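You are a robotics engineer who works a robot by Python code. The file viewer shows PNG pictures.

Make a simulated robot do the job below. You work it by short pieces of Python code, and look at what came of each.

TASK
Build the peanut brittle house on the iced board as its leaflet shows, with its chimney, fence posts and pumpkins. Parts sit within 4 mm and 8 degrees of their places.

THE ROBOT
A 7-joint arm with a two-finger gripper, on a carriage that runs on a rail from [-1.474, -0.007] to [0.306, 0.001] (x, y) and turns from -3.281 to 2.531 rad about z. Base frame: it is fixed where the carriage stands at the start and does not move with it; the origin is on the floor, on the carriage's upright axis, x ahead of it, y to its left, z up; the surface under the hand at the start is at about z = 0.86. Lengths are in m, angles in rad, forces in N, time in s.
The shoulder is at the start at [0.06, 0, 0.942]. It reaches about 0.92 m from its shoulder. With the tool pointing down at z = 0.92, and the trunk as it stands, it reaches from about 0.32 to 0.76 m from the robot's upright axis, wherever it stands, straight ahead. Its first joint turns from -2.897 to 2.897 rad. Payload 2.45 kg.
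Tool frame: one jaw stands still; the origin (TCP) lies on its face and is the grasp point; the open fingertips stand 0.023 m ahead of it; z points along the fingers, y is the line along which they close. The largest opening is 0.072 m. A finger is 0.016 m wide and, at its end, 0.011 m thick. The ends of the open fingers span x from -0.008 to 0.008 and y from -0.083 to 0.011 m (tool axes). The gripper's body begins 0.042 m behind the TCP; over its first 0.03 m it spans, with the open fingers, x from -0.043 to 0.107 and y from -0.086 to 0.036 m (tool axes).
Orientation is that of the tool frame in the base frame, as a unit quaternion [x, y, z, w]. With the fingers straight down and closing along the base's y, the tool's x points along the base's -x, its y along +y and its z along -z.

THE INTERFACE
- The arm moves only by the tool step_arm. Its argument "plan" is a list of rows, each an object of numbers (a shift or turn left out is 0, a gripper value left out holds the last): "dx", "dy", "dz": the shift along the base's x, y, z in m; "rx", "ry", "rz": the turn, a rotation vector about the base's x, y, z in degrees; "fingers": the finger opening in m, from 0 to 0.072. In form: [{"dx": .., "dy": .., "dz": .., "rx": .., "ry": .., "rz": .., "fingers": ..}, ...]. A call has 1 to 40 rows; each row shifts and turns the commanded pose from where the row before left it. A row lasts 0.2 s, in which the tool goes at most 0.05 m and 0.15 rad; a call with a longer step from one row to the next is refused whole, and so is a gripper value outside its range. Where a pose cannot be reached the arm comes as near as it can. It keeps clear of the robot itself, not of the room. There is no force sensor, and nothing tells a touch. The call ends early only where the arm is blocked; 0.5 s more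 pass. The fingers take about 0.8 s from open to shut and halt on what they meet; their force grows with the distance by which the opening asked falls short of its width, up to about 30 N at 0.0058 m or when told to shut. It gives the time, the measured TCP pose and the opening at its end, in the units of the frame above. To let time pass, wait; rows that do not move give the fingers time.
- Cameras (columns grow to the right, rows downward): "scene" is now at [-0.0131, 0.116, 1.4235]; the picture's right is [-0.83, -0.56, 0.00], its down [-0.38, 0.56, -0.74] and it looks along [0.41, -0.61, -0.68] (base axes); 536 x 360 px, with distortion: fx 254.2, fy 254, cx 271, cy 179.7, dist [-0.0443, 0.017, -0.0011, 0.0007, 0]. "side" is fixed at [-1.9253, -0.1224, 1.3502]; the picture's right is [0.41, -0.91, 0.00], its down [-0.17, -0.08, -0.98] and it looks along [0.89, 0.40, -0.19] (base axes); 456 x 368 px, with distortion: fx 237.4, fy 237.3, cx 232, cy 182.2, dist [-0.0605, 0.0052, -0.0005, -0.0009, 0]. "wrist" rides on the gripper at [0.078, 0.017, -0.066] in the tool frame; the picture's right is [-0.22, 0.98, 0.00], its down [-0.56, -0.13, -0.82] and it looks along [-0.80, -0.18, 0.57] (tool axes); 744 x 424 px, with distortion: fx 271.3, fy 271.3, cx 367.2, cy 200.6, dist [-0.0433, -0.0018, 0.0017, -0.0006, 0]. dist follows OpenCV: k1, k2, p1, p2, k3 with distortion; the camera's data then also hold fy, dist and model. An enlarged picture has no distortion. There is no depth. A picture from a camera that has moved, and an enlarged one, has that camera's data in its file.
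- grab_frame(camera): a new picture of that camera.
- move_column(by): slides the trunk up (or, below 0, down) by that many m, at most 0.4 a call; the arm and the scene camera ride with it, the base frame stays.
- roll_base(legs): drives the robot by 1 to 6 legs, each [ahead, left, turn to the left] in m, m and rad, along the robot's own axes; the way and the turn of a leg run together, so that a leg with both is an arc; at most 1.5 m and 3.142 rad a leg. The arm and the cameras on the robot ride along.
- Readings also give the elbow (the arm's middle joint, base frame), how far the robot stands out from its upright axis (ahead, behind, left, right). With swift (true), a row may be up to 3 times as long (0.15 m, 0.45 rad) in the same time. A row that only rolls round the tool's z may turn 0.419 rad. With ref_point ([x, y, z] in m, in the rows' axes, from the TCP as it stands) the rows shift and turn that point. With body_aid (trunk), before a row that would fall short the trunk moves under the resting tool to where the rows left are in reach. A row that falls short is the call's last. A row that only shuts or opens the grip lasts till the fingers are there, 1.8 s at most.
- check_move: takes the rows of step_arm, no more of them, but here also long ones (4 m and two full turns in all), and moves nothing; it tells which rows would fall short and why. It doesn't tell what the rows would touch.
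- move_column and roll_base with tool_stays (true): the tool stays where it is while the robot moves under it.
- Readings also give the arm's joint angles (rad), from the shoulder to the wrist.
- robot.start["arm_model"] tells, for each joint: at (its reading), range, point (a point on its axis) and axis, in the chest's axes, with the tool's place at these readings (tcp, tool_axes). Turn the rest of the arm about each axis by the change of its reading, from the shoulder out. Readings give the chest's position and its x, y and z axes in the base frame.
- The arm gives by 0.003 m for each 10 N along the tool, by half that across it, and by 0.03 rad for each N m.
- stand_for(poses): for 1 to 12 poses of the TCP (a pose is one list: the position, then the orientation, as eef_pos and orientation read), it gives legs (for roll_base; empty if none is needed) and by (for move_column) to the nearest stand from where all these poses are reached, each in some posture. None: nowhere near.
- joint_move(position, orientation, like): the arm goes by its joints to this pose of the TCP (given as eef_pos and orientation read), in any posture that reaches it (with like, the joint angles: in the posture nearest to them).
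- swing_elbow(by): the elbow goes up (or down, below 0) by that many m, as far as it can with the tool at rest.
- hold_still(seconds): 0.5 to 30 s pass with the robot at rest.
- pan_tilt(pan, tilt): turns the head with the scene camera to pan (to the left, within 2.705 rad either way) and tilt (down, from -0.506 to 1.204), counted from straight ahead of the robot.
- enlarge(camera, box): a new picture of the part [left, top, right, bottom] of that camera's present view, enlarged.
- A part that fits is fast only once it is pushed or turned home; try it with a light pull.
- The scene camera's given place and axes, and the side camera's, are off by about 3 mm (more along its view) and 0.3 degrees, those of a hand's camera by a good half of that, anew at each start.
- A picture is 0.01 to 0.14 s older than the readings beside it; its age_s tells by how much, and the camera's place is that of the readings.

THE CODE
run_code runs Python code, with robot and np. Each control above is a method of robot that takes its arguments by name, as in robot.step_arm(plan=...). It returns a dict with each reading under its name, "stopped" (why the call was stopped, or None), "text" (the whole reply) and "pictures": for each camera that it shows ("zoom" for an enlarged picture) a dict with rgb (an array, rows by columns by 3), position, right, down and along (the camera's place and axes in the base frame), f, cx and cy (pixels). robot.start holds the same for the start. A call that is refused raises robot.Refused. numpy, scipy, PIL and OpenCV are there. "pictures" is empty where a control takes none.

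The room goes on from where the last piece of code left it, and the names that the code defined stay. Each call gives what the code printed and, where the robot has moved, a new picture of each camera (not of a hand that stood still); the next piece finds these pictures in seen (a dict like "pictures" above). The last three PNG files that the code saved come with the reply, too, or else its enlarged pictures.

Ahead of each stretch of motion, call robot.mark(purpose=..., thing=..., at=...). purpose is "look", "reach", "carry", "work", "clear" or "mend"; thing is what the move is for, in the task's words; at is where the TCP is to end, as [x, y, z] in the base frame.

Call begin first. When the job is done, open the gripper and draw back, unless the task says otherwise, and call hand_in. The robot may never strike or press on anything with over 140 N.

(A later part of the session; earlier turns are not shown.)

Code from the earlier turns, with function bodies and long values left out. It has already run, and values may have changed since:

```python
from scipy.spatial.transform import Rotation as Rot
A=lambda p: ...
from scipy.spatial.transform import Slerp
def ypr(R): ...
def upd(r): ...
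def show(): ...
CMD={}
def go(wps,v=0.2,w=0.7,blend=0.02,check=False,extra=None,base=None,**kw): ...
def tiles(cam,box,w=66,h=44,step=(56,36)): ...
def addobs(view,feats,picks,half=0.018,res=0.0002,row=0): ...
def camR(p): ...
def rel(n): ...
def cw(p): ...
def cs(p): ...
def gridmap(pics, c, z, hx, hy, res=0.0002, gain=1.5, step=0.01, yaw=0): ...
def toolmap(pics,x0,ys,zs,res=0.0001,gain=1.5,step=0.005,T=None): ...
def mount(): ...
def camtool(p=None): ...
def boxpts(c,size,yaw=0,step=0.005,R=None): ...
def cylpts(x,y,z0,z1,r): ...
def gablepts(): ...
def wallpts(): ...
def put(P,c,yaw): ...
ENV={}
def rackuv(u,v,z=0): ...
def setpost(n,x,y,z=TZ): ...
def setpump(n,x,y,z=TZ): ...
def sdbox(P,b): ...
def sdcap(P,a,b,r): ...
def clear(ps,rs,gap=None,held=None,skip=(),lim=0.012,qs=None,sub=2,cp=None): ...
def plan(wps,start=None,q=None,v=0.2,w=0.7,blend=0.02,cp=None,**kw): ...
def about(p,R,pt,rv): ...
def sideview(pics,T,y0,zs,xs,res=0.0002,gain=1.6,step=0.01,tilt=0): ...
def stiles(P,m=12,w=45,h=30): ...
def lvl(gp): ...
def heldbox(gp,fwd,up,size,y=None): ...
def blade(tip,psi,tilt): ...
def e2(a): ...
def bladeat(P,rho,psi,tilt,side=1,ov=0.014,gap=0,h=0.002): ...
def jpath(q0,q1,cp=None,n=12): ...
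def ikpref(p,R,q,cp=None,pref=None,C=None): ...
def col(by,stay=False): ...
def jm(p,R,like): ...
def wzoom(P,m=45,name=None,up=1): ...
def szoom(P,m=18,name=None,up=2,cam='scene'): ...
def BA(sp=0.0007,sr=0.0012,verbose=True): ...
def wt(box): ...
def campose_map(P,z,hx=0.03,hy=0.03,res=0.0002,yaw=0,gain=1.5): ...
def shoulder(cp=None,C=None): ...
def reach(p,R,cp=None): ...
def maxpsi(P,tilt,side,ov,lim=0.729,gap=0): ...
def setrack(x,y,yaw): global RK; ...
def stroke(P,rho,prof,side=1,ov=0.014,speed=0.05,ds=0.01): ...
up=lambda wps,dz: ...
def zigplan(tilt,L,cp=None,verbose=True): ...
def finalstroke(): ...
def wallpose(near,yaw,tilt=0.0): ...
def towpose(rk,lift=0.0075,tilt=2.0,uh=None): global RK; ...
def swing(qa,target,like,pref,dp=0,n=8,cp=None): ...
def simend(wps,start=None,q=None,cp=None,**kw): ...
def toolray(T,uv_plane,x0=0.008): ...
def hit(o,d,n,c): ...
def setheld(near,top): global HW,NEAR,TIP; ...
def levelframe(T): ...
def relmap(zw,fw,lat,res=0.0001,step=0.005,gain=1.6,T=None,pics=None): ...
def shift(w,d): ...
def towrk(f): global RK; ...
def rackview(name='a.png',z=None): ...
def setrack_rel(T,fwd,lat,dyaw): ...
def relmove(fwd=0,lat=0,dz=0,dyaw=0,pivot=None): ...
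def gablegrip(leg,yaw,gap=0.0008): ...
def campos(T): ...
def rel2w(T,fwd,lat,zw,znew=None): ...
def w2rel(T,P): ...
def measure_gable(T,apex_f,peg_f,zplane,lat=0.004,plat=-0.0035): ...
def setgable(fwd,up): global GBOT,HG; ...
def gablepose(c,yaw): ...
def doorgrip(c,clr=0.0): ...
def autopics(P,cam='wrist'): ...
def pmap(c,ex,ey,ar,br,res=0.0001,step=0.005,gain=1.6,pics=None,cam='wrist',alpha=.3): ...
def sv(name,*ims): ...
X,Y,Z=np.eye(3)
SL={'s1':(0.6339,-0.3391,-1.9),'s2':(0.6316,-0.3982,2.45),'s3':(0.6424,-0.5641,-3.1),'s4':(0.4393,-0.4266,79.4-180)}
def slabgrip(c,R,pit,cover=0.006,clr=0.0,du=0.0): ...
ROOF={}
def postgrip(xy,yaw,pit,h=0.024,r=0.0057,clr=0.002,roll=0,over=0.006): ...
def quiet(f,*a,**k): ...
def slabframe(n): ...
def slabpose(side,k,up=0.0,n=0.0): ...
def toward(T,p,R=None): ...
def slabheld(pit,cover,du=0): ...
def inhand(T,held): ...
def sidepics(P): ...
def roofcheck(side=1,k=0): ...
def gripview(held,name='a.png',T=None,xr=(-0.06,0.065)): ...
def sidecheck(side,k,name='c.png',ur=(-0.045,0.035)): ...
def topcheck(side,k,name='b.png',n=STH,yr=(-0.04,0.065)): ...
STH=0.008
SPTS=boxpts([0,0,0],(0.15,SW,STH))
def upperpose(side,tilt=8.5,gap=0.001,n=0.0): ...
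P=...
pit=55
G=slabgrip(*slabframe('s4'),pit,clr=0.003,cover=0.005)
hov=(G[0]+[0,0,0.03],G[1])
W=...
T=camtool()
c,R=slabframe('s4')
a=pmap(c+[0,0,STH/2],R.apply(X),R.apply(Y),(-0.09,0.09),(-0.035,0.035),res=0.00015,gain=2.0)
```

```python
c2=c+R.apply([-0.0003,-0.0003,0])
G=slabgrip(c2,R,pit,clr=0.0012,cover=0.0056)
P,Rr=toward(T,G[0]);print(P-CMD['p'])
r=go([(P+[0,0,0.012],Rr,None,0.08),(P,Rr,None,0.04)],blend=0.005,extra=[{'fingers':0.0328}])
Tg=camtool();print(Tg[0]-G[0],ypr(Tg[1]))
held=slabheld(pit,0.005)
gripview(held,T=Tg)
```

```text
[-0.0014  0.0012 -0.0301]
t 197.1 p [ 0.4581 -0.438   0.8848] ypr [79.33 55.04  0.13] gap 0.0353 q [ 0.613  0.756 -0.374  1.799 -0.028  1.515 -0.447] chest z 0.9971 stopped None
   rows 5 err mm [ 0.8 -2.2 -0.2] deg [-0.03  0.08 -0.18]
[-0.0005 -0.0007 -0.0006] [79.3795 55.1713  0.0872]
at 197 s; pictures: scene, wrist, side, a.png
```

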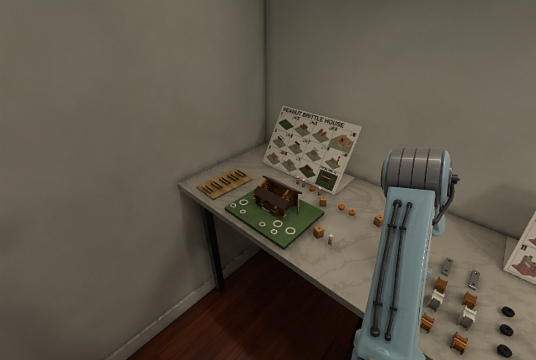

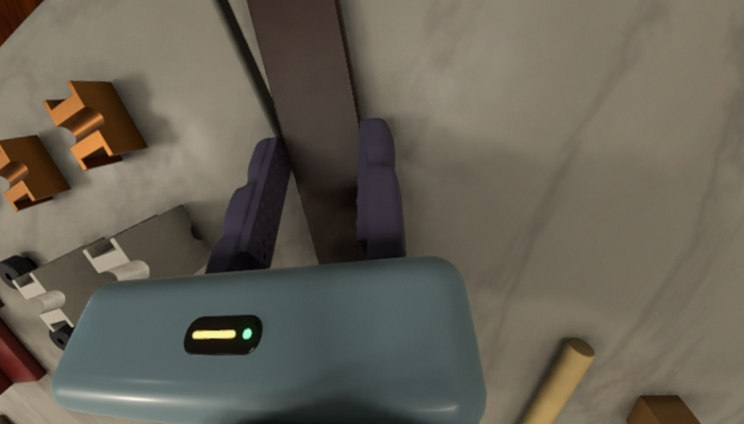

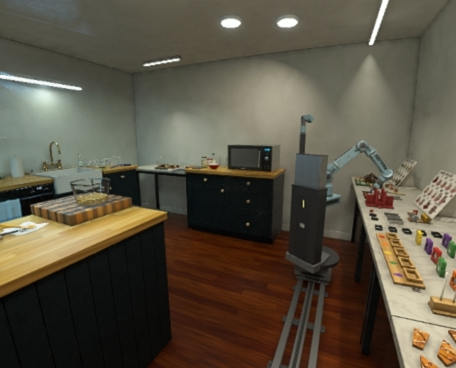

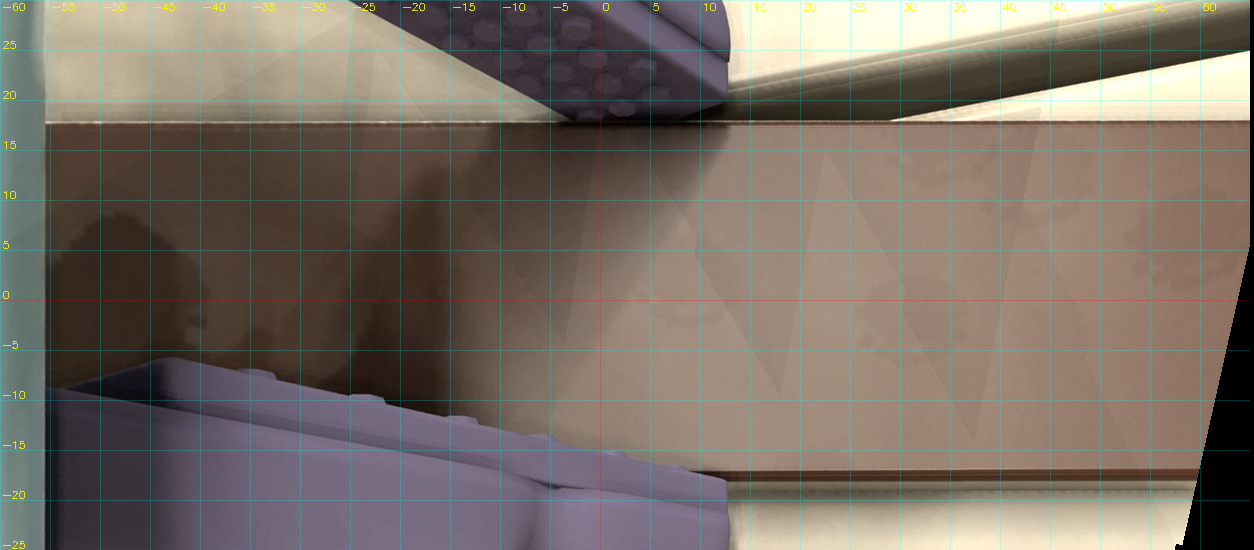

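```python
ENV.pop('s4')
held=slabheld(pit,0.0056)
Pu0=slabgrip(*upperpose(1,tilt=8,n=0.0008),pit,cover=0.0056);Pu=slabgrip(*upperpose(1,tilt=8,gap=0.002,n=0.009),pit,cover=0.0056)
P=CMD['p'].copy();Rm=Slerp([0,1],Rot.concatenate([CMD['R'],Pu[1]]))
W2=[(P+[0,0,0.03],CMD['R'],None,0.08),(P+[0.05,0.015,0.085],Rm(0.2),None),(Pu[0]+[-0.06,0.04,0.04],Pu[1],None),Pu+(None,0.1)]
e,qe=plan(W2,gap=0.035,held=held,lim=0.025,blend=0.015,v=0.18)
robot.mark(purpose='carry',thing='roof slab',at=[float(x) for x in Pu0[0]])
r=go(W2,blend=0.015,v=0.18)
T=gripview(held)
ch,Rh=inhand(T,held)
c,R=slabpose(1,1)
print('slab rel. target',R.inv().apply(ch-c),(Rh*R.inv()).as_rotvec(degrees=True),R.inv().apply(upperpose(1,8)[0]-c))
topcheck(1,1,yr=(-0.04,0.07));sidecheck(1,1,ur=(-0.06,0.035))
```

```text
21 rows
   clearances mm: {'held/table': (np.float64(0.5), 0), 'ffix/table': (np.float64(2.9), 0), 'fmov/table': (np.float64(2.9), 0), 'held/roof10': (np.float64(6.4), 21), 'fmov/roof10': (np.float64(8.7), 21), 'held/gableN': (np.float64(8.9), 21), 'held/gableF': (np.float64(8.9), 21), 'ffix/roof-11': (np.float64(9.0), 21), 'held/roof-11': (np.float64(10.3), 21), 'held/stick': (np.float64(20.5), 18), 'fmov/wallF': (np.float64(20.8), 21), 'held/wallF': (np.float64(23.6), 21)} | ik err 0.0 min q4 1.46 q6 0.53 q end [-0.25  0.81 -0.67  1.46  1.14  0.58  1.21]
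t 201.6 p [ 0.9145 -0.4595  0.994 ] ypr [-32.18  47.22 -40.43] gap 0.0353 q [-0.243  0.805 -0.66   1.461  1.143  0.579  1.208] chest z 0.9978 stopped None
   rows 21 err mm [1.1 0.  0.8] deg [ 0.07 -0.14 -0.09]
slab rel. target [ 0.0002 -0.0026  0.0102] [ 8.1653 -0.1706 -0.0292] [ 0.     -0.0017  0.0025]
at 202 s; pictures: scene, wrist, side, a.png, b.png, c.png
```

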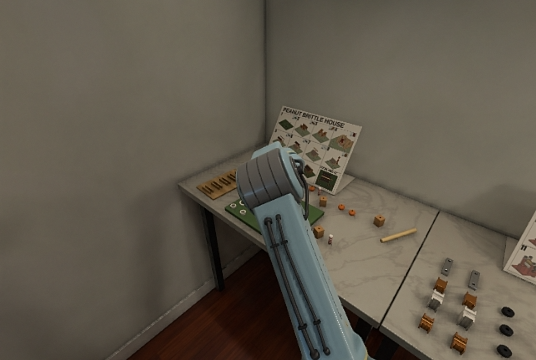

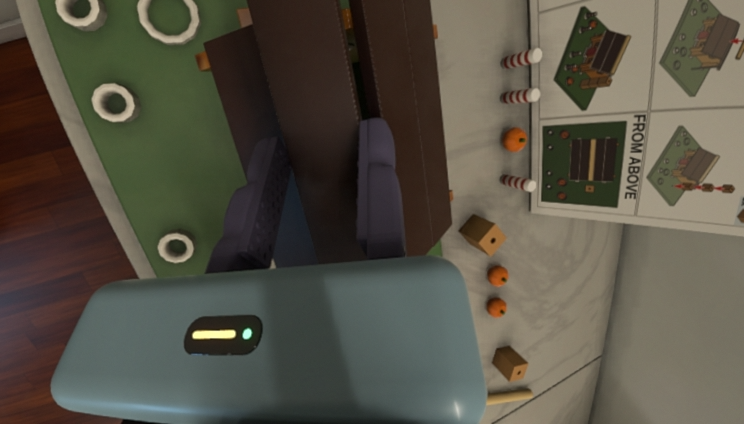

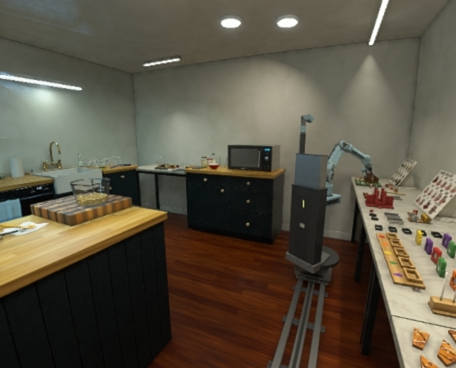

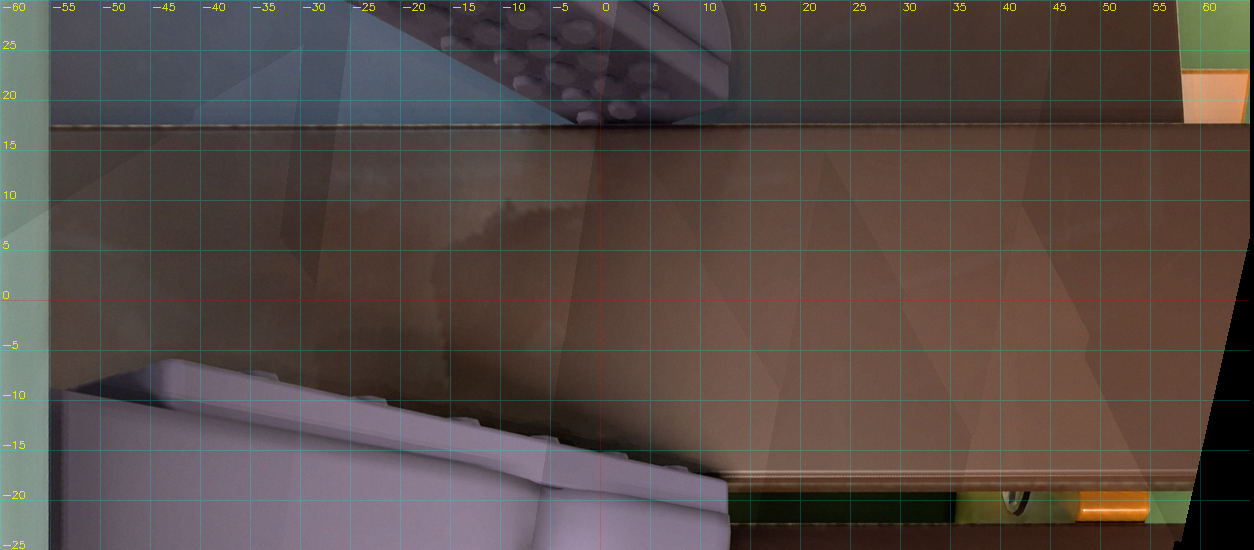

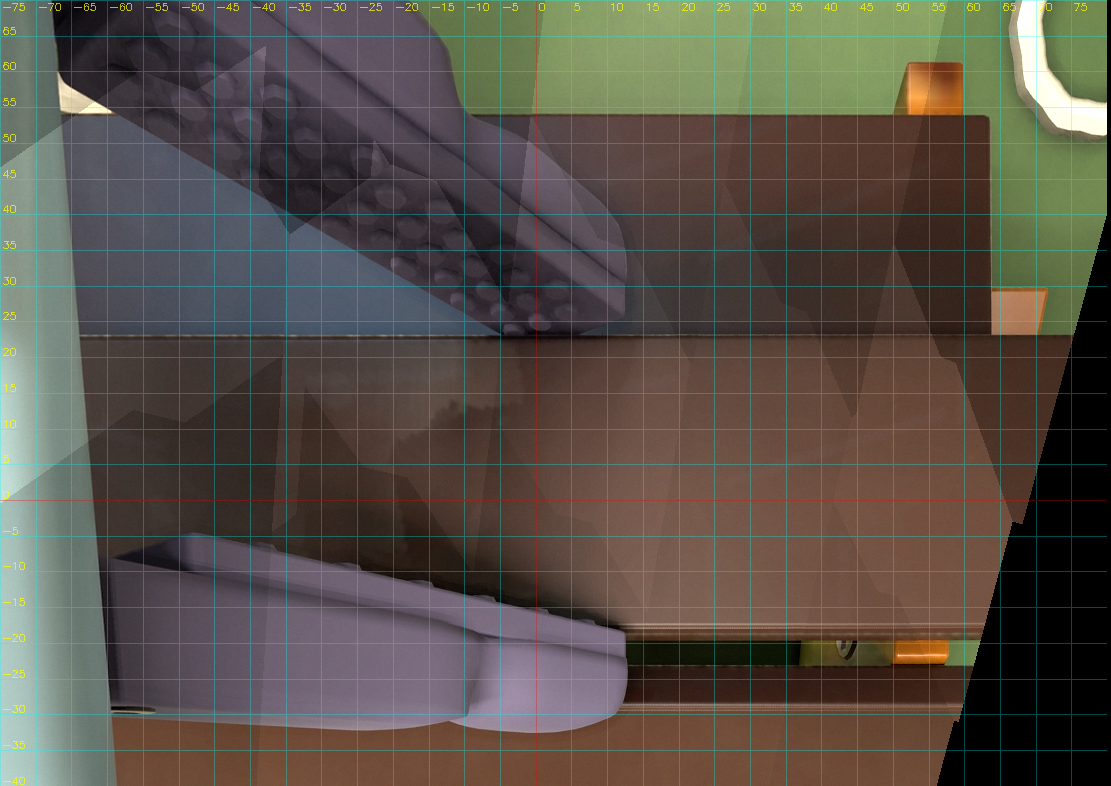

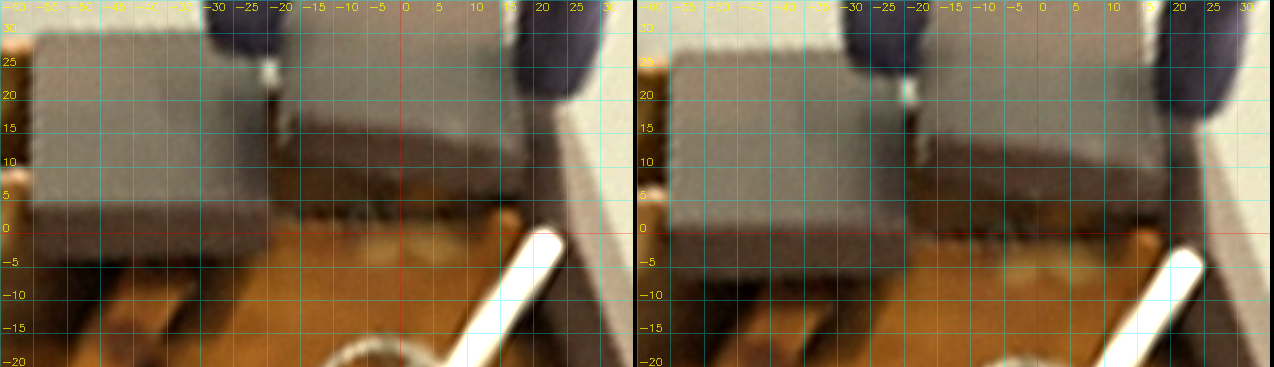

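```python
cl,Rl=slabpose(1,0)
ENV['roof10']=Rl.apply(SPTS)+cl+[-0.011,0,0]
off=CMD['p']-T[0];print(off)
def lowpose(dx,n): 
    p,Rr=slabgrip(cl+Rl.apply([dx,0,n]),Rl,pit,cover=0.0056);return (p+off,Rr)
W=[lowpose(-0.02,0.022)+(None,0.12),lowpose(-0.15,0.022)+(None,),lowpose(-0.168,0.014)+(None,0.1),lowpose(-0.167,0.0025)+(None,0.05)]
e,qe=plan(W,gap=0.035,held=held,lim=0.025,blend=0.008,v=0.18)
e,qe=plan([lowpose(-0.149,0.0025)+(None,0.02)],start=e,q=qe,gap=0.035,held=held,lim=0.025,blend=0.004,skip=('roof10',))
szoom(np.array([[0.92,-0.476,0.93]]),12,'c.png',cam='side')
```

```text
[-0.0001  0.0007  0.0011]
10 rows
   clearances mm: {'held/roof10': (np.float64(6.1), 10), 'fmov/roof10': (np.float64(8.7), 0), 'held/gableN': (np.float64(8.9), 0), 'held/gableF': (np.float64(8.9), 0), 'ffix/roof-11': (np.float64(9.0), 0), 'held/roof-11': (np.float64(10.3), 0), 'ffix/roof10': (np.float64(17.1), 3), 'held/wallF': (np.float64(17.9), 10), 'fmov/gableN': (np.float64(19.8), 4), 'fmov/wallF': (np.float64(20.6), 0)} | ik err 0.0 min q4 1.47 q6 0.25 q end [-0.28  0.59 -0.75  2.1   2.01  0.62  0.02]
6 rows
   clearances mm: {'held/wallF': (np.float64(5.4), 6), 'held/gableN': (np.float64(15.4), 6)} | ik err 0.0 min q4 2.06 q6 0.58 q end [-0.29  0.61 -0.73  2.06  2.01  0.58  0.06]
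at 202 s; pictures: c.png
```

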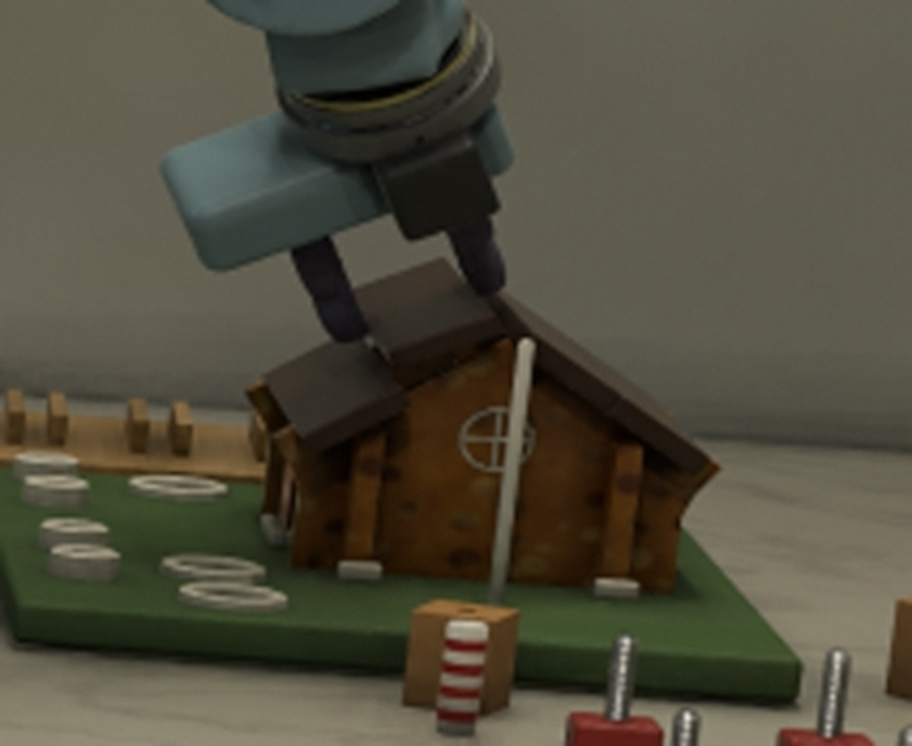

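```python
W=[lowpose(-0.015,0.022)+(None,0.1),lowpose(-0.15,0.023)+(None,),lowpose(-0.169,0.016)+(None,0.08),lowpose(-0.168,0.003)+(None,0.05)]
print(np.abs(np.diff(simend(W,blend=0.008,v=0.14),axis=0)).max(1).round(2))
robot.mark(purpose='mend',thing='roof slab',at=[float(x) for x in lowpose(-0.149,0.003)[0]])
r=go(W,blend=0.008,v=0.14)
T=camtool();ch,Rh=inhand(T,held);print(Rl.inv().apply(ch-cl))
sv('a.png',pmap(cl+Rl.apply([-0.09,0,STH/2+0.002]),Rl.apply(X),Rl.apply(Y),(-0.05,0.03),(-0.03,0.035),gain=2.0))
szoom(np.array([[0.84,-0.43,0.93]]),14,'b.png')
szoom(np.array([[0.84,-0.44,0.93]]),10,'c.png',cam='side')
```

```text
[0.03 0.12 0.22 0.29 0.15 0.11 0.1  0.08 0.06 0.04 0.02 0.01]
t 204.3 p [ 0.7437 -0.4296  0.9671] ypr [-38.68  43.   -49.69] gap 0.0353 q [-0.281  0.597 -0.764  2.091  1.976  0.623  0.049] chest z 0.998 stopped None
   rows 12 err mm [-1.6 -1.8  0.8] deg [ 0.3   0.21 -0.02]
[-0.1689 -0.002   0.0025]
at 204 s; pictures: scene, wrist, side, a.png, b.png, c.png
```

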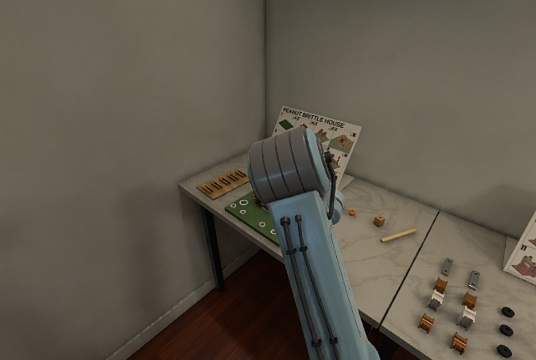

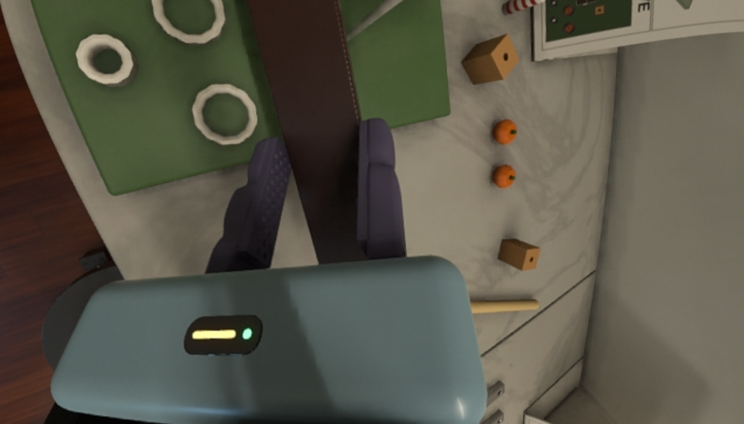

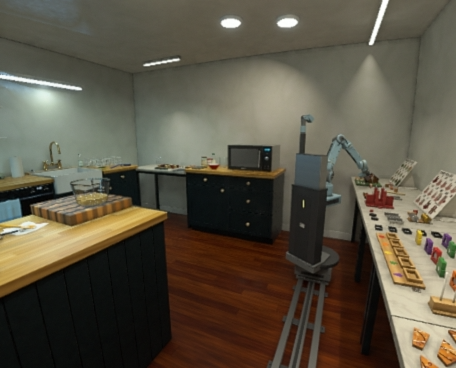

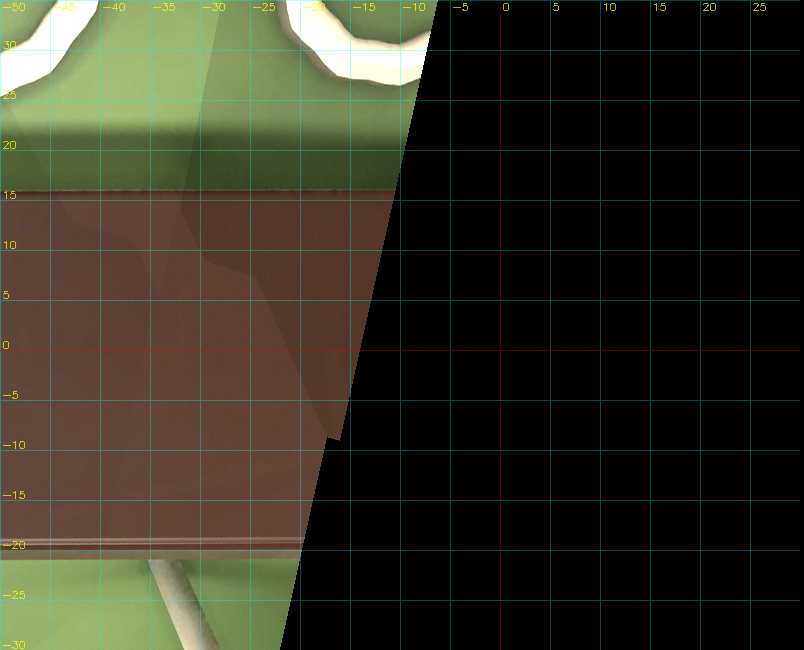

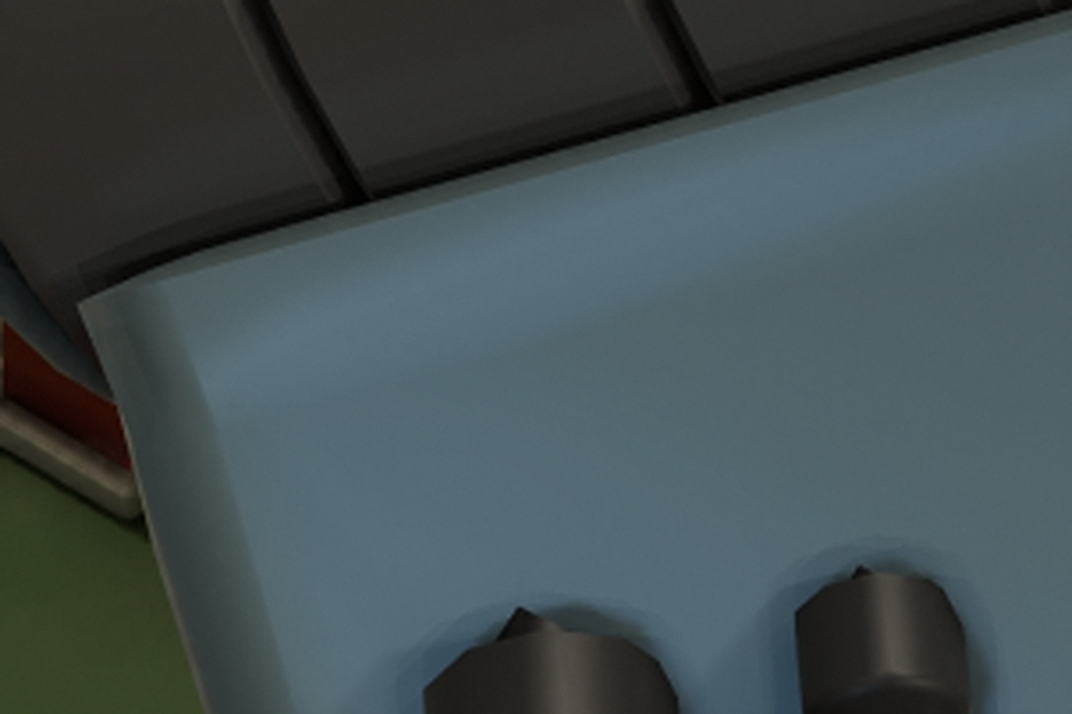

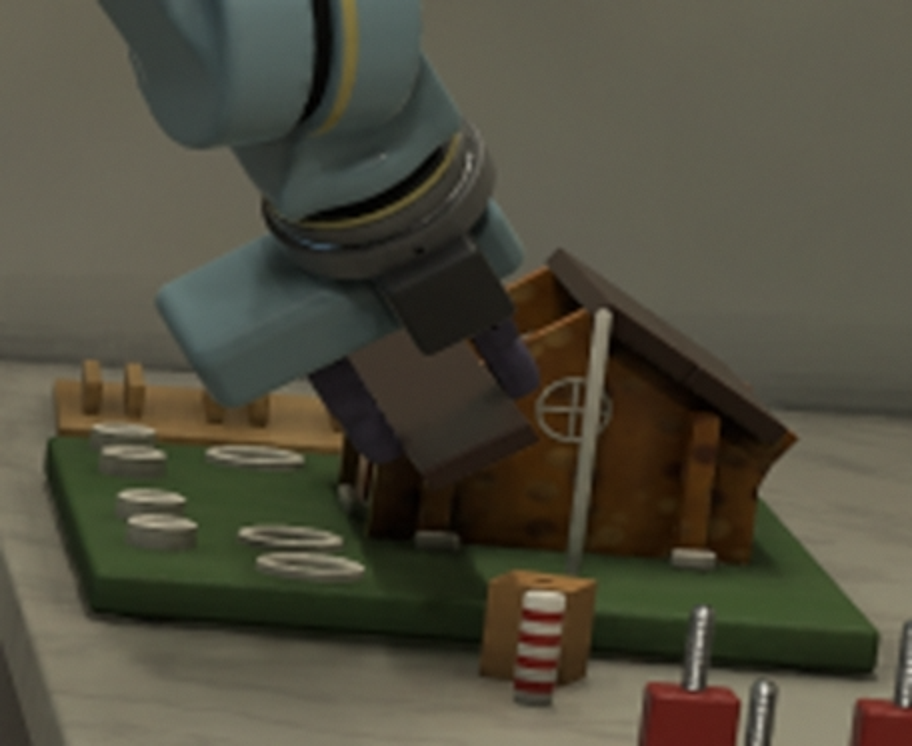

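```python
P=CMD['p'].copy();Rr=CMD['R']
r=go([(P+[0.0193,0,-0.0005],Rr,None,0.022)],blend=0.004)
T=camtool();ch,Rh=inhand(T,held);print(Rl.inv().apply(ch-cl))
ENV['roof10']=Rl.apply(SPTS)+cl
P=CMD['p'].copy()
Pu=slabgrip(*upperpose(1,tilt=8,gap=0.0015,n=0.009),pit,cover=0.0056);Pu=(Pu[0]+off,Pu[1])
W=[(P+Rl.apply([-0.005,0,0.002]),Rr,None,0.04),(P+Rl.apply([-0.006,0,0.02]),Rr,None,0.08),lowpose(-0.13,0.025)+(None,0.1),lowpose(-0.02,0.024)+(None,),Pu+(None,0.08)]
e,qe=plan(W,gap=0.035,held=held,lim=0.025,blend=0.006,v=0.14)
```

```text
t 206.0 p [ 0.7655 -0.4286  0.9663] ypr [-38.68  43.   -49.69] gap 0.0353 q [-0.293  0.614 -0.749  2.047  1.979  0.588  0.101] chest z 0.998 stopped None
   rows 6 err mm [ 0.9 -0.8  0.5] deg [ 0.3   0.21 -0.02]
[-0.1497 -0.0023  0.0036]
12 rows
   clearances mm: {'held/roof10': (np.float64(-1.2), 0), 'held/wallF': (np.float64(5.5), 0), 'fmov/roof10': (np.float64(9.9), 12), 'held/gableN': (np.float64(10.3), 12), 'held/gableF': (np.float64(10.3), 12), 'ffix/roof-11': (np.float64(10.3), 12), 'held/roof-11': (np.float64(11.6), 12), 'ffix/roof10': (np.float64(18.4), 8), 'fmov/gableN': (np.float64(21.8), 7), 'fmov/wallF': (np.float64(21.9), 11)} | ik err 0.0 min q4 1.47 q6 0.25 q end [-0.21  0.78 -0.59  1.47  1.09  0.53  1.25]
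at 206 s; pictures: scene, wrist, side
```

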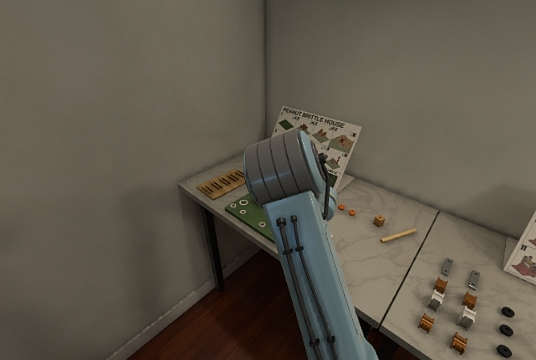

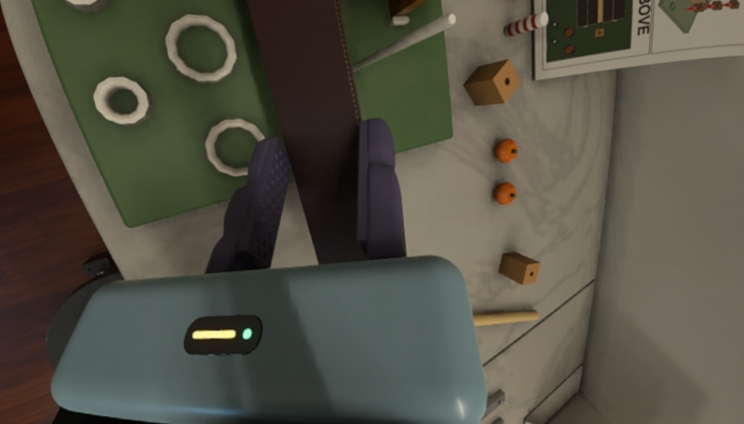

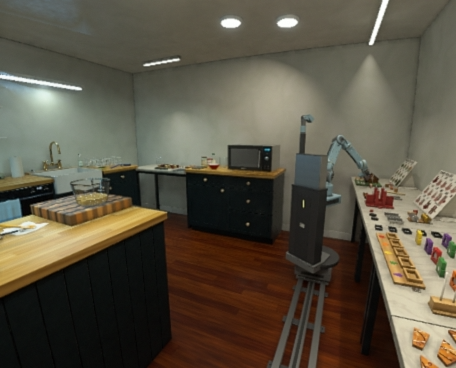

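```python
robot.mark(purpose='carry',thing='roof slab',at=[float(x) for x in Pu0[0]])
r=go(W,blend=0.006,v=0.14)
T=gripview(held)
ch,Rh=inhand(T,held)
c,R=slabpose(1,1)
print('slab rel. target',R.inv().apply(ch-c),(Rh*R.inv()).as_rotvec(degrees=True),R.inv().apply(upperpose(1,8)[0]-c))
topcheck(1,1,yr=(-0.04,0.07));sidecheck(1,1,ur=(-0.06,0.035))
```

```text
t 208.8 p [ 0.9149 -0.4598  0.9937] ypr [-32.27  47.31 -40.52] gap 0.0353 q [-0.22   0.796 -0.618  1.454  1.096  0.553  1.25 ] chest z 0.998 stopped None
   rows 12 err mm [ 1.6 -1.4 -0.3] deg [ 0.06 -0.04 -0.12]
slab rel. target [ 0.0004 -0.0054  0.0095] [ 8.1531  0.2113 -0.1668] [ 0.     -0.0017  0.0025]
at 209 s; pictures: scene, wrist, side, a.png, b.png, c.png
```

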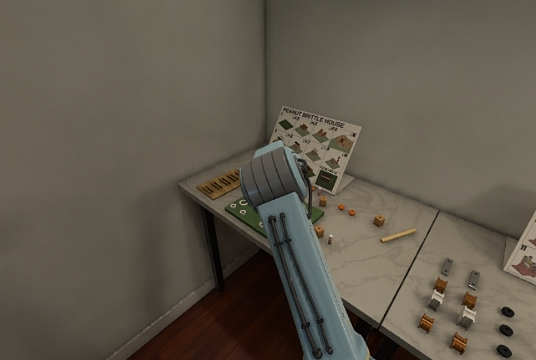

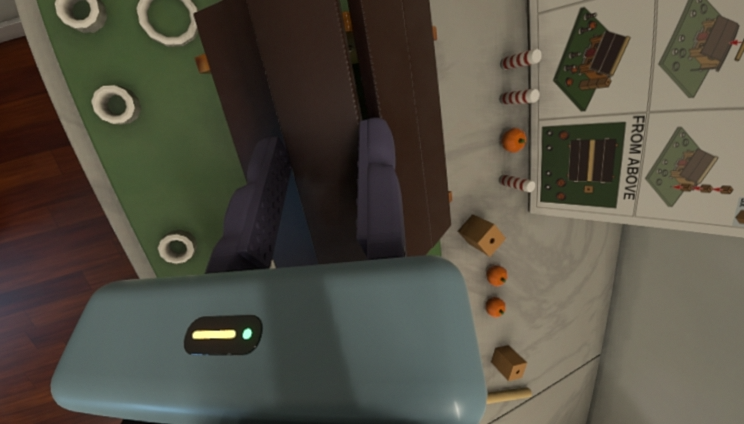

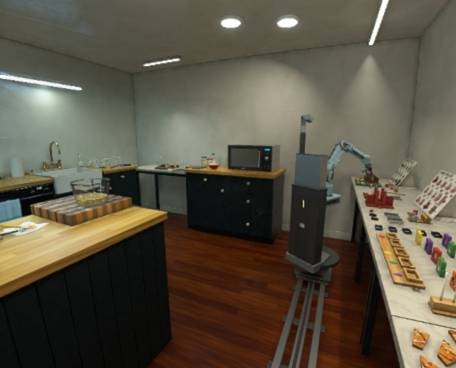

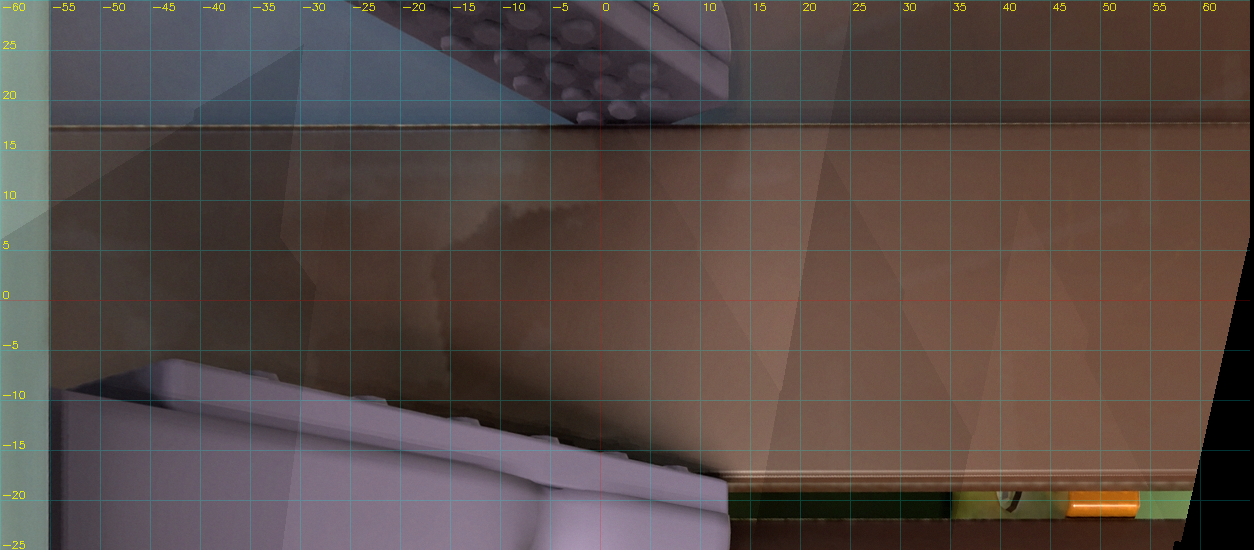

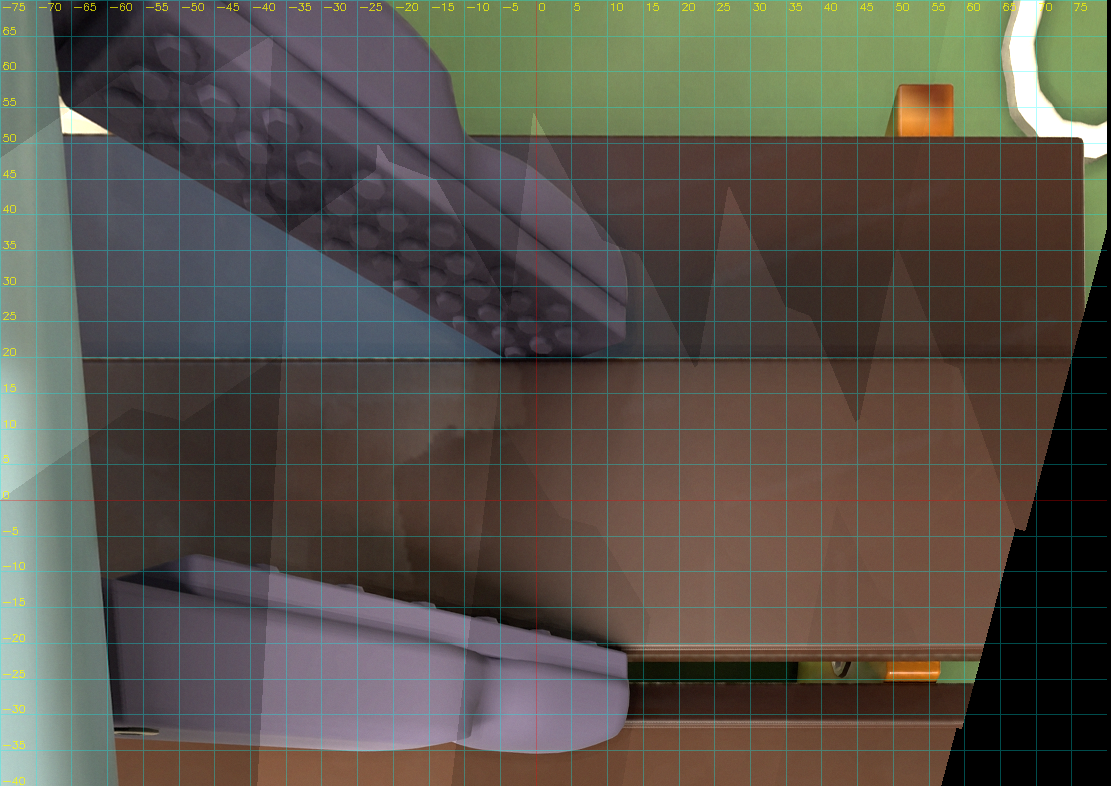

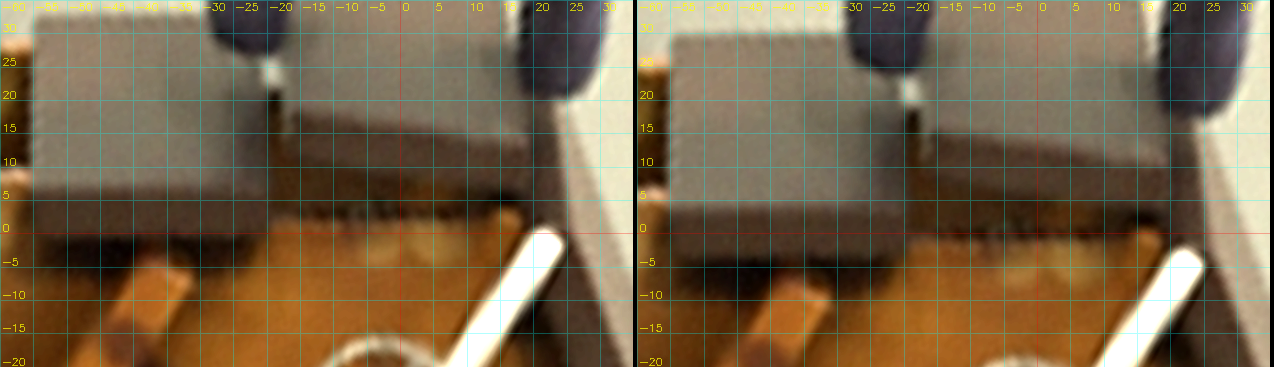

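```python
wp=autopics(np.array([[0.85,-0.33,0.885],[1.04,-0.33,0.885],[1.04,-0.44,0.95],[0.85,-0.44,0.95]]))
print(wp[0]['position'])
ims=[pmap([x,-0.3457,0.885],X,Y,(-0.016,0.016),(-0.016,0.016),pics=wp,gain=1.3,res=0.0001) for x in (0.87,0.97,1.025)]
sv('a.png',*ims)
sv('b.png',pmap(cl+Rl.apply([0.06,0,STH/2]),Rl.apply(X),Rl.apply(Y),(-0.02,0.025),(-0.02,0.03),pics=wp,gain=2,res=0.00007))
```

```text
[ 0.9388 -0.4364  1.0914]
at 209 s; pictures: a.png, b.png
```

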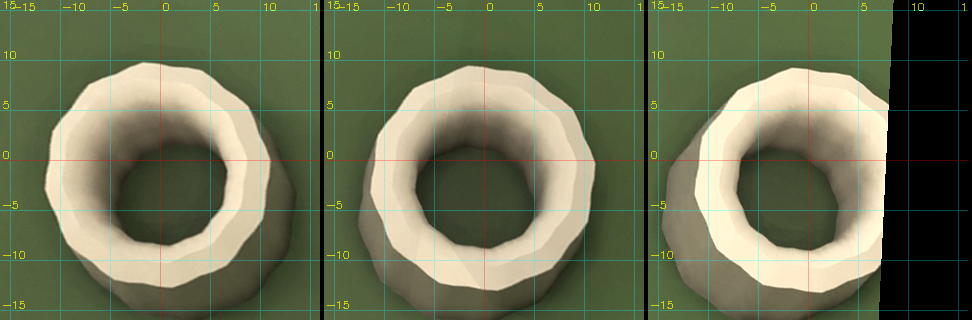

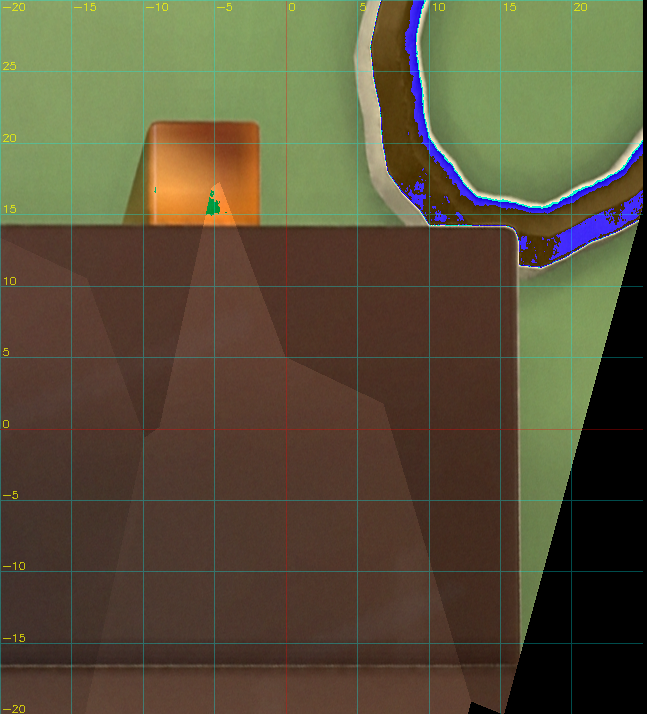

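```python
P=CMD['p'].copy();Rr=CMD['R']
r=go([(P+R.apply([-0.001,0.0008,-0.002]),Rr,None,0.03),(P+R.apply([-0.001,0.0012,-0.0058]),Rr,None,0.025)],blend=0.003)
T=camtool();ch,Rh=inhand(T,held);print(R.inv().apply(ch-c))
topcheck(1,1,yr=(-0.04,0.07));sidecheck(1,1,ur=(-0.06,0.035))
```

```text
t 209.5 p [ 0.9141 -0.4629  0.9892] ypr [-32.15  47.37 -40.4 ] gap 0.0353 q [-0.209  0.799 -0.604  1.459  1.115  0.543  1.229] chest z 0.998 stopped None
   rows 2 err mm [ 1.8 -2.2  0.6] deg [ 0.17 -0.03 -0.08]
[-0.0016 -0.0031  0.0053]
at 210 s; pictures: scene, wrist, side, b.png, c.png
```

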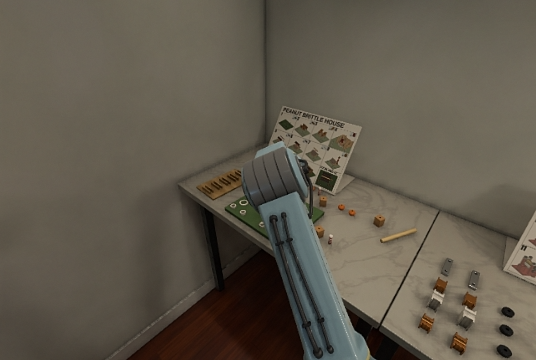

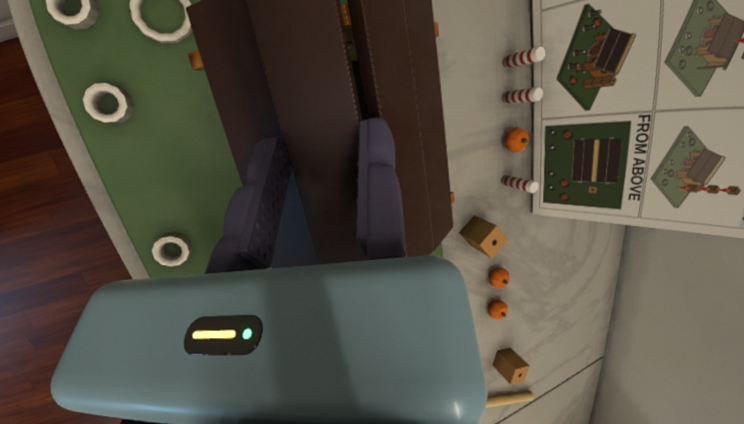

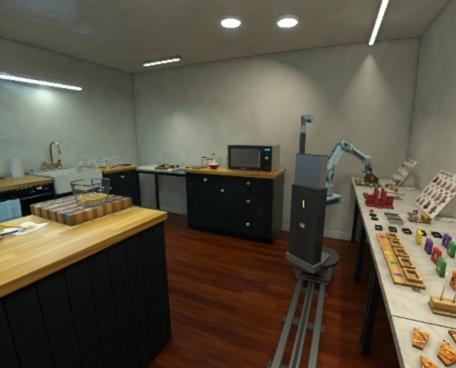

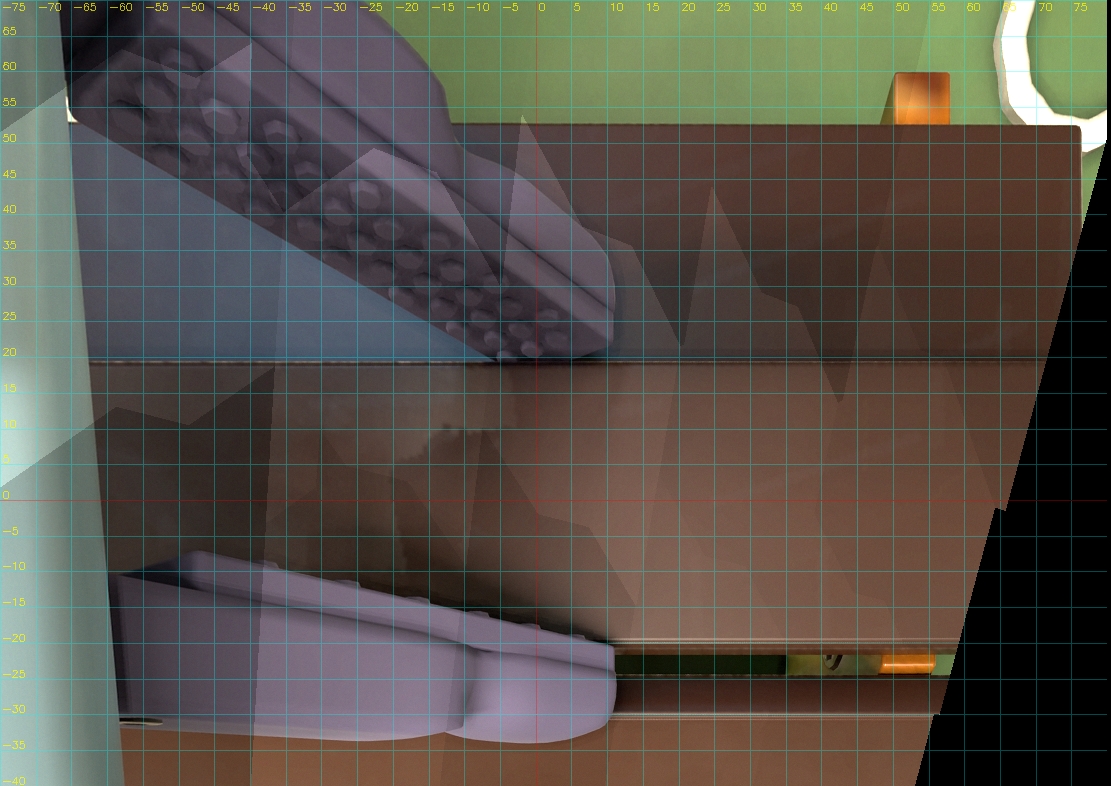

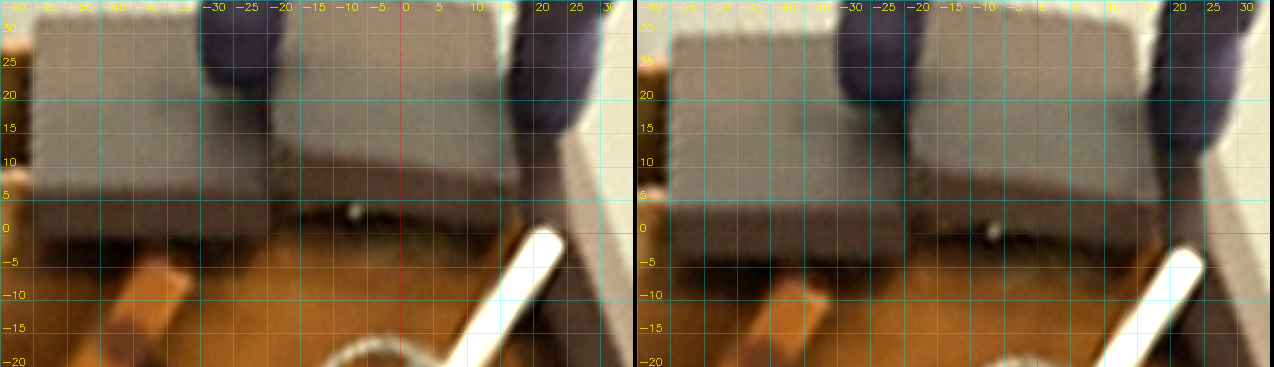

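```python
robot.mark(purpose='clear',thing='roof slab',at=[float(x) for x in CMD['p']+R.apply([0,0,0.03])])
upd(robot.step_arm(plan=[{'fingers':0.044}]));show()
topcheck(1,1,yr=(-0.04,0.07));sidecheck(1,1,ur=(-0.06,0.035))
```

```text
t 210.1 p [ 0.914  -0.4629  0.9892] ypr [-32.15  47.37 -40.4 ] gap 0.0439 q [-0.209  0.799 -0.602  1.459  1.115  0.543  1.229] chest z 0.998 stopped None
at 210 s; pictures: scene, wrist, side, b.png, c.png
```

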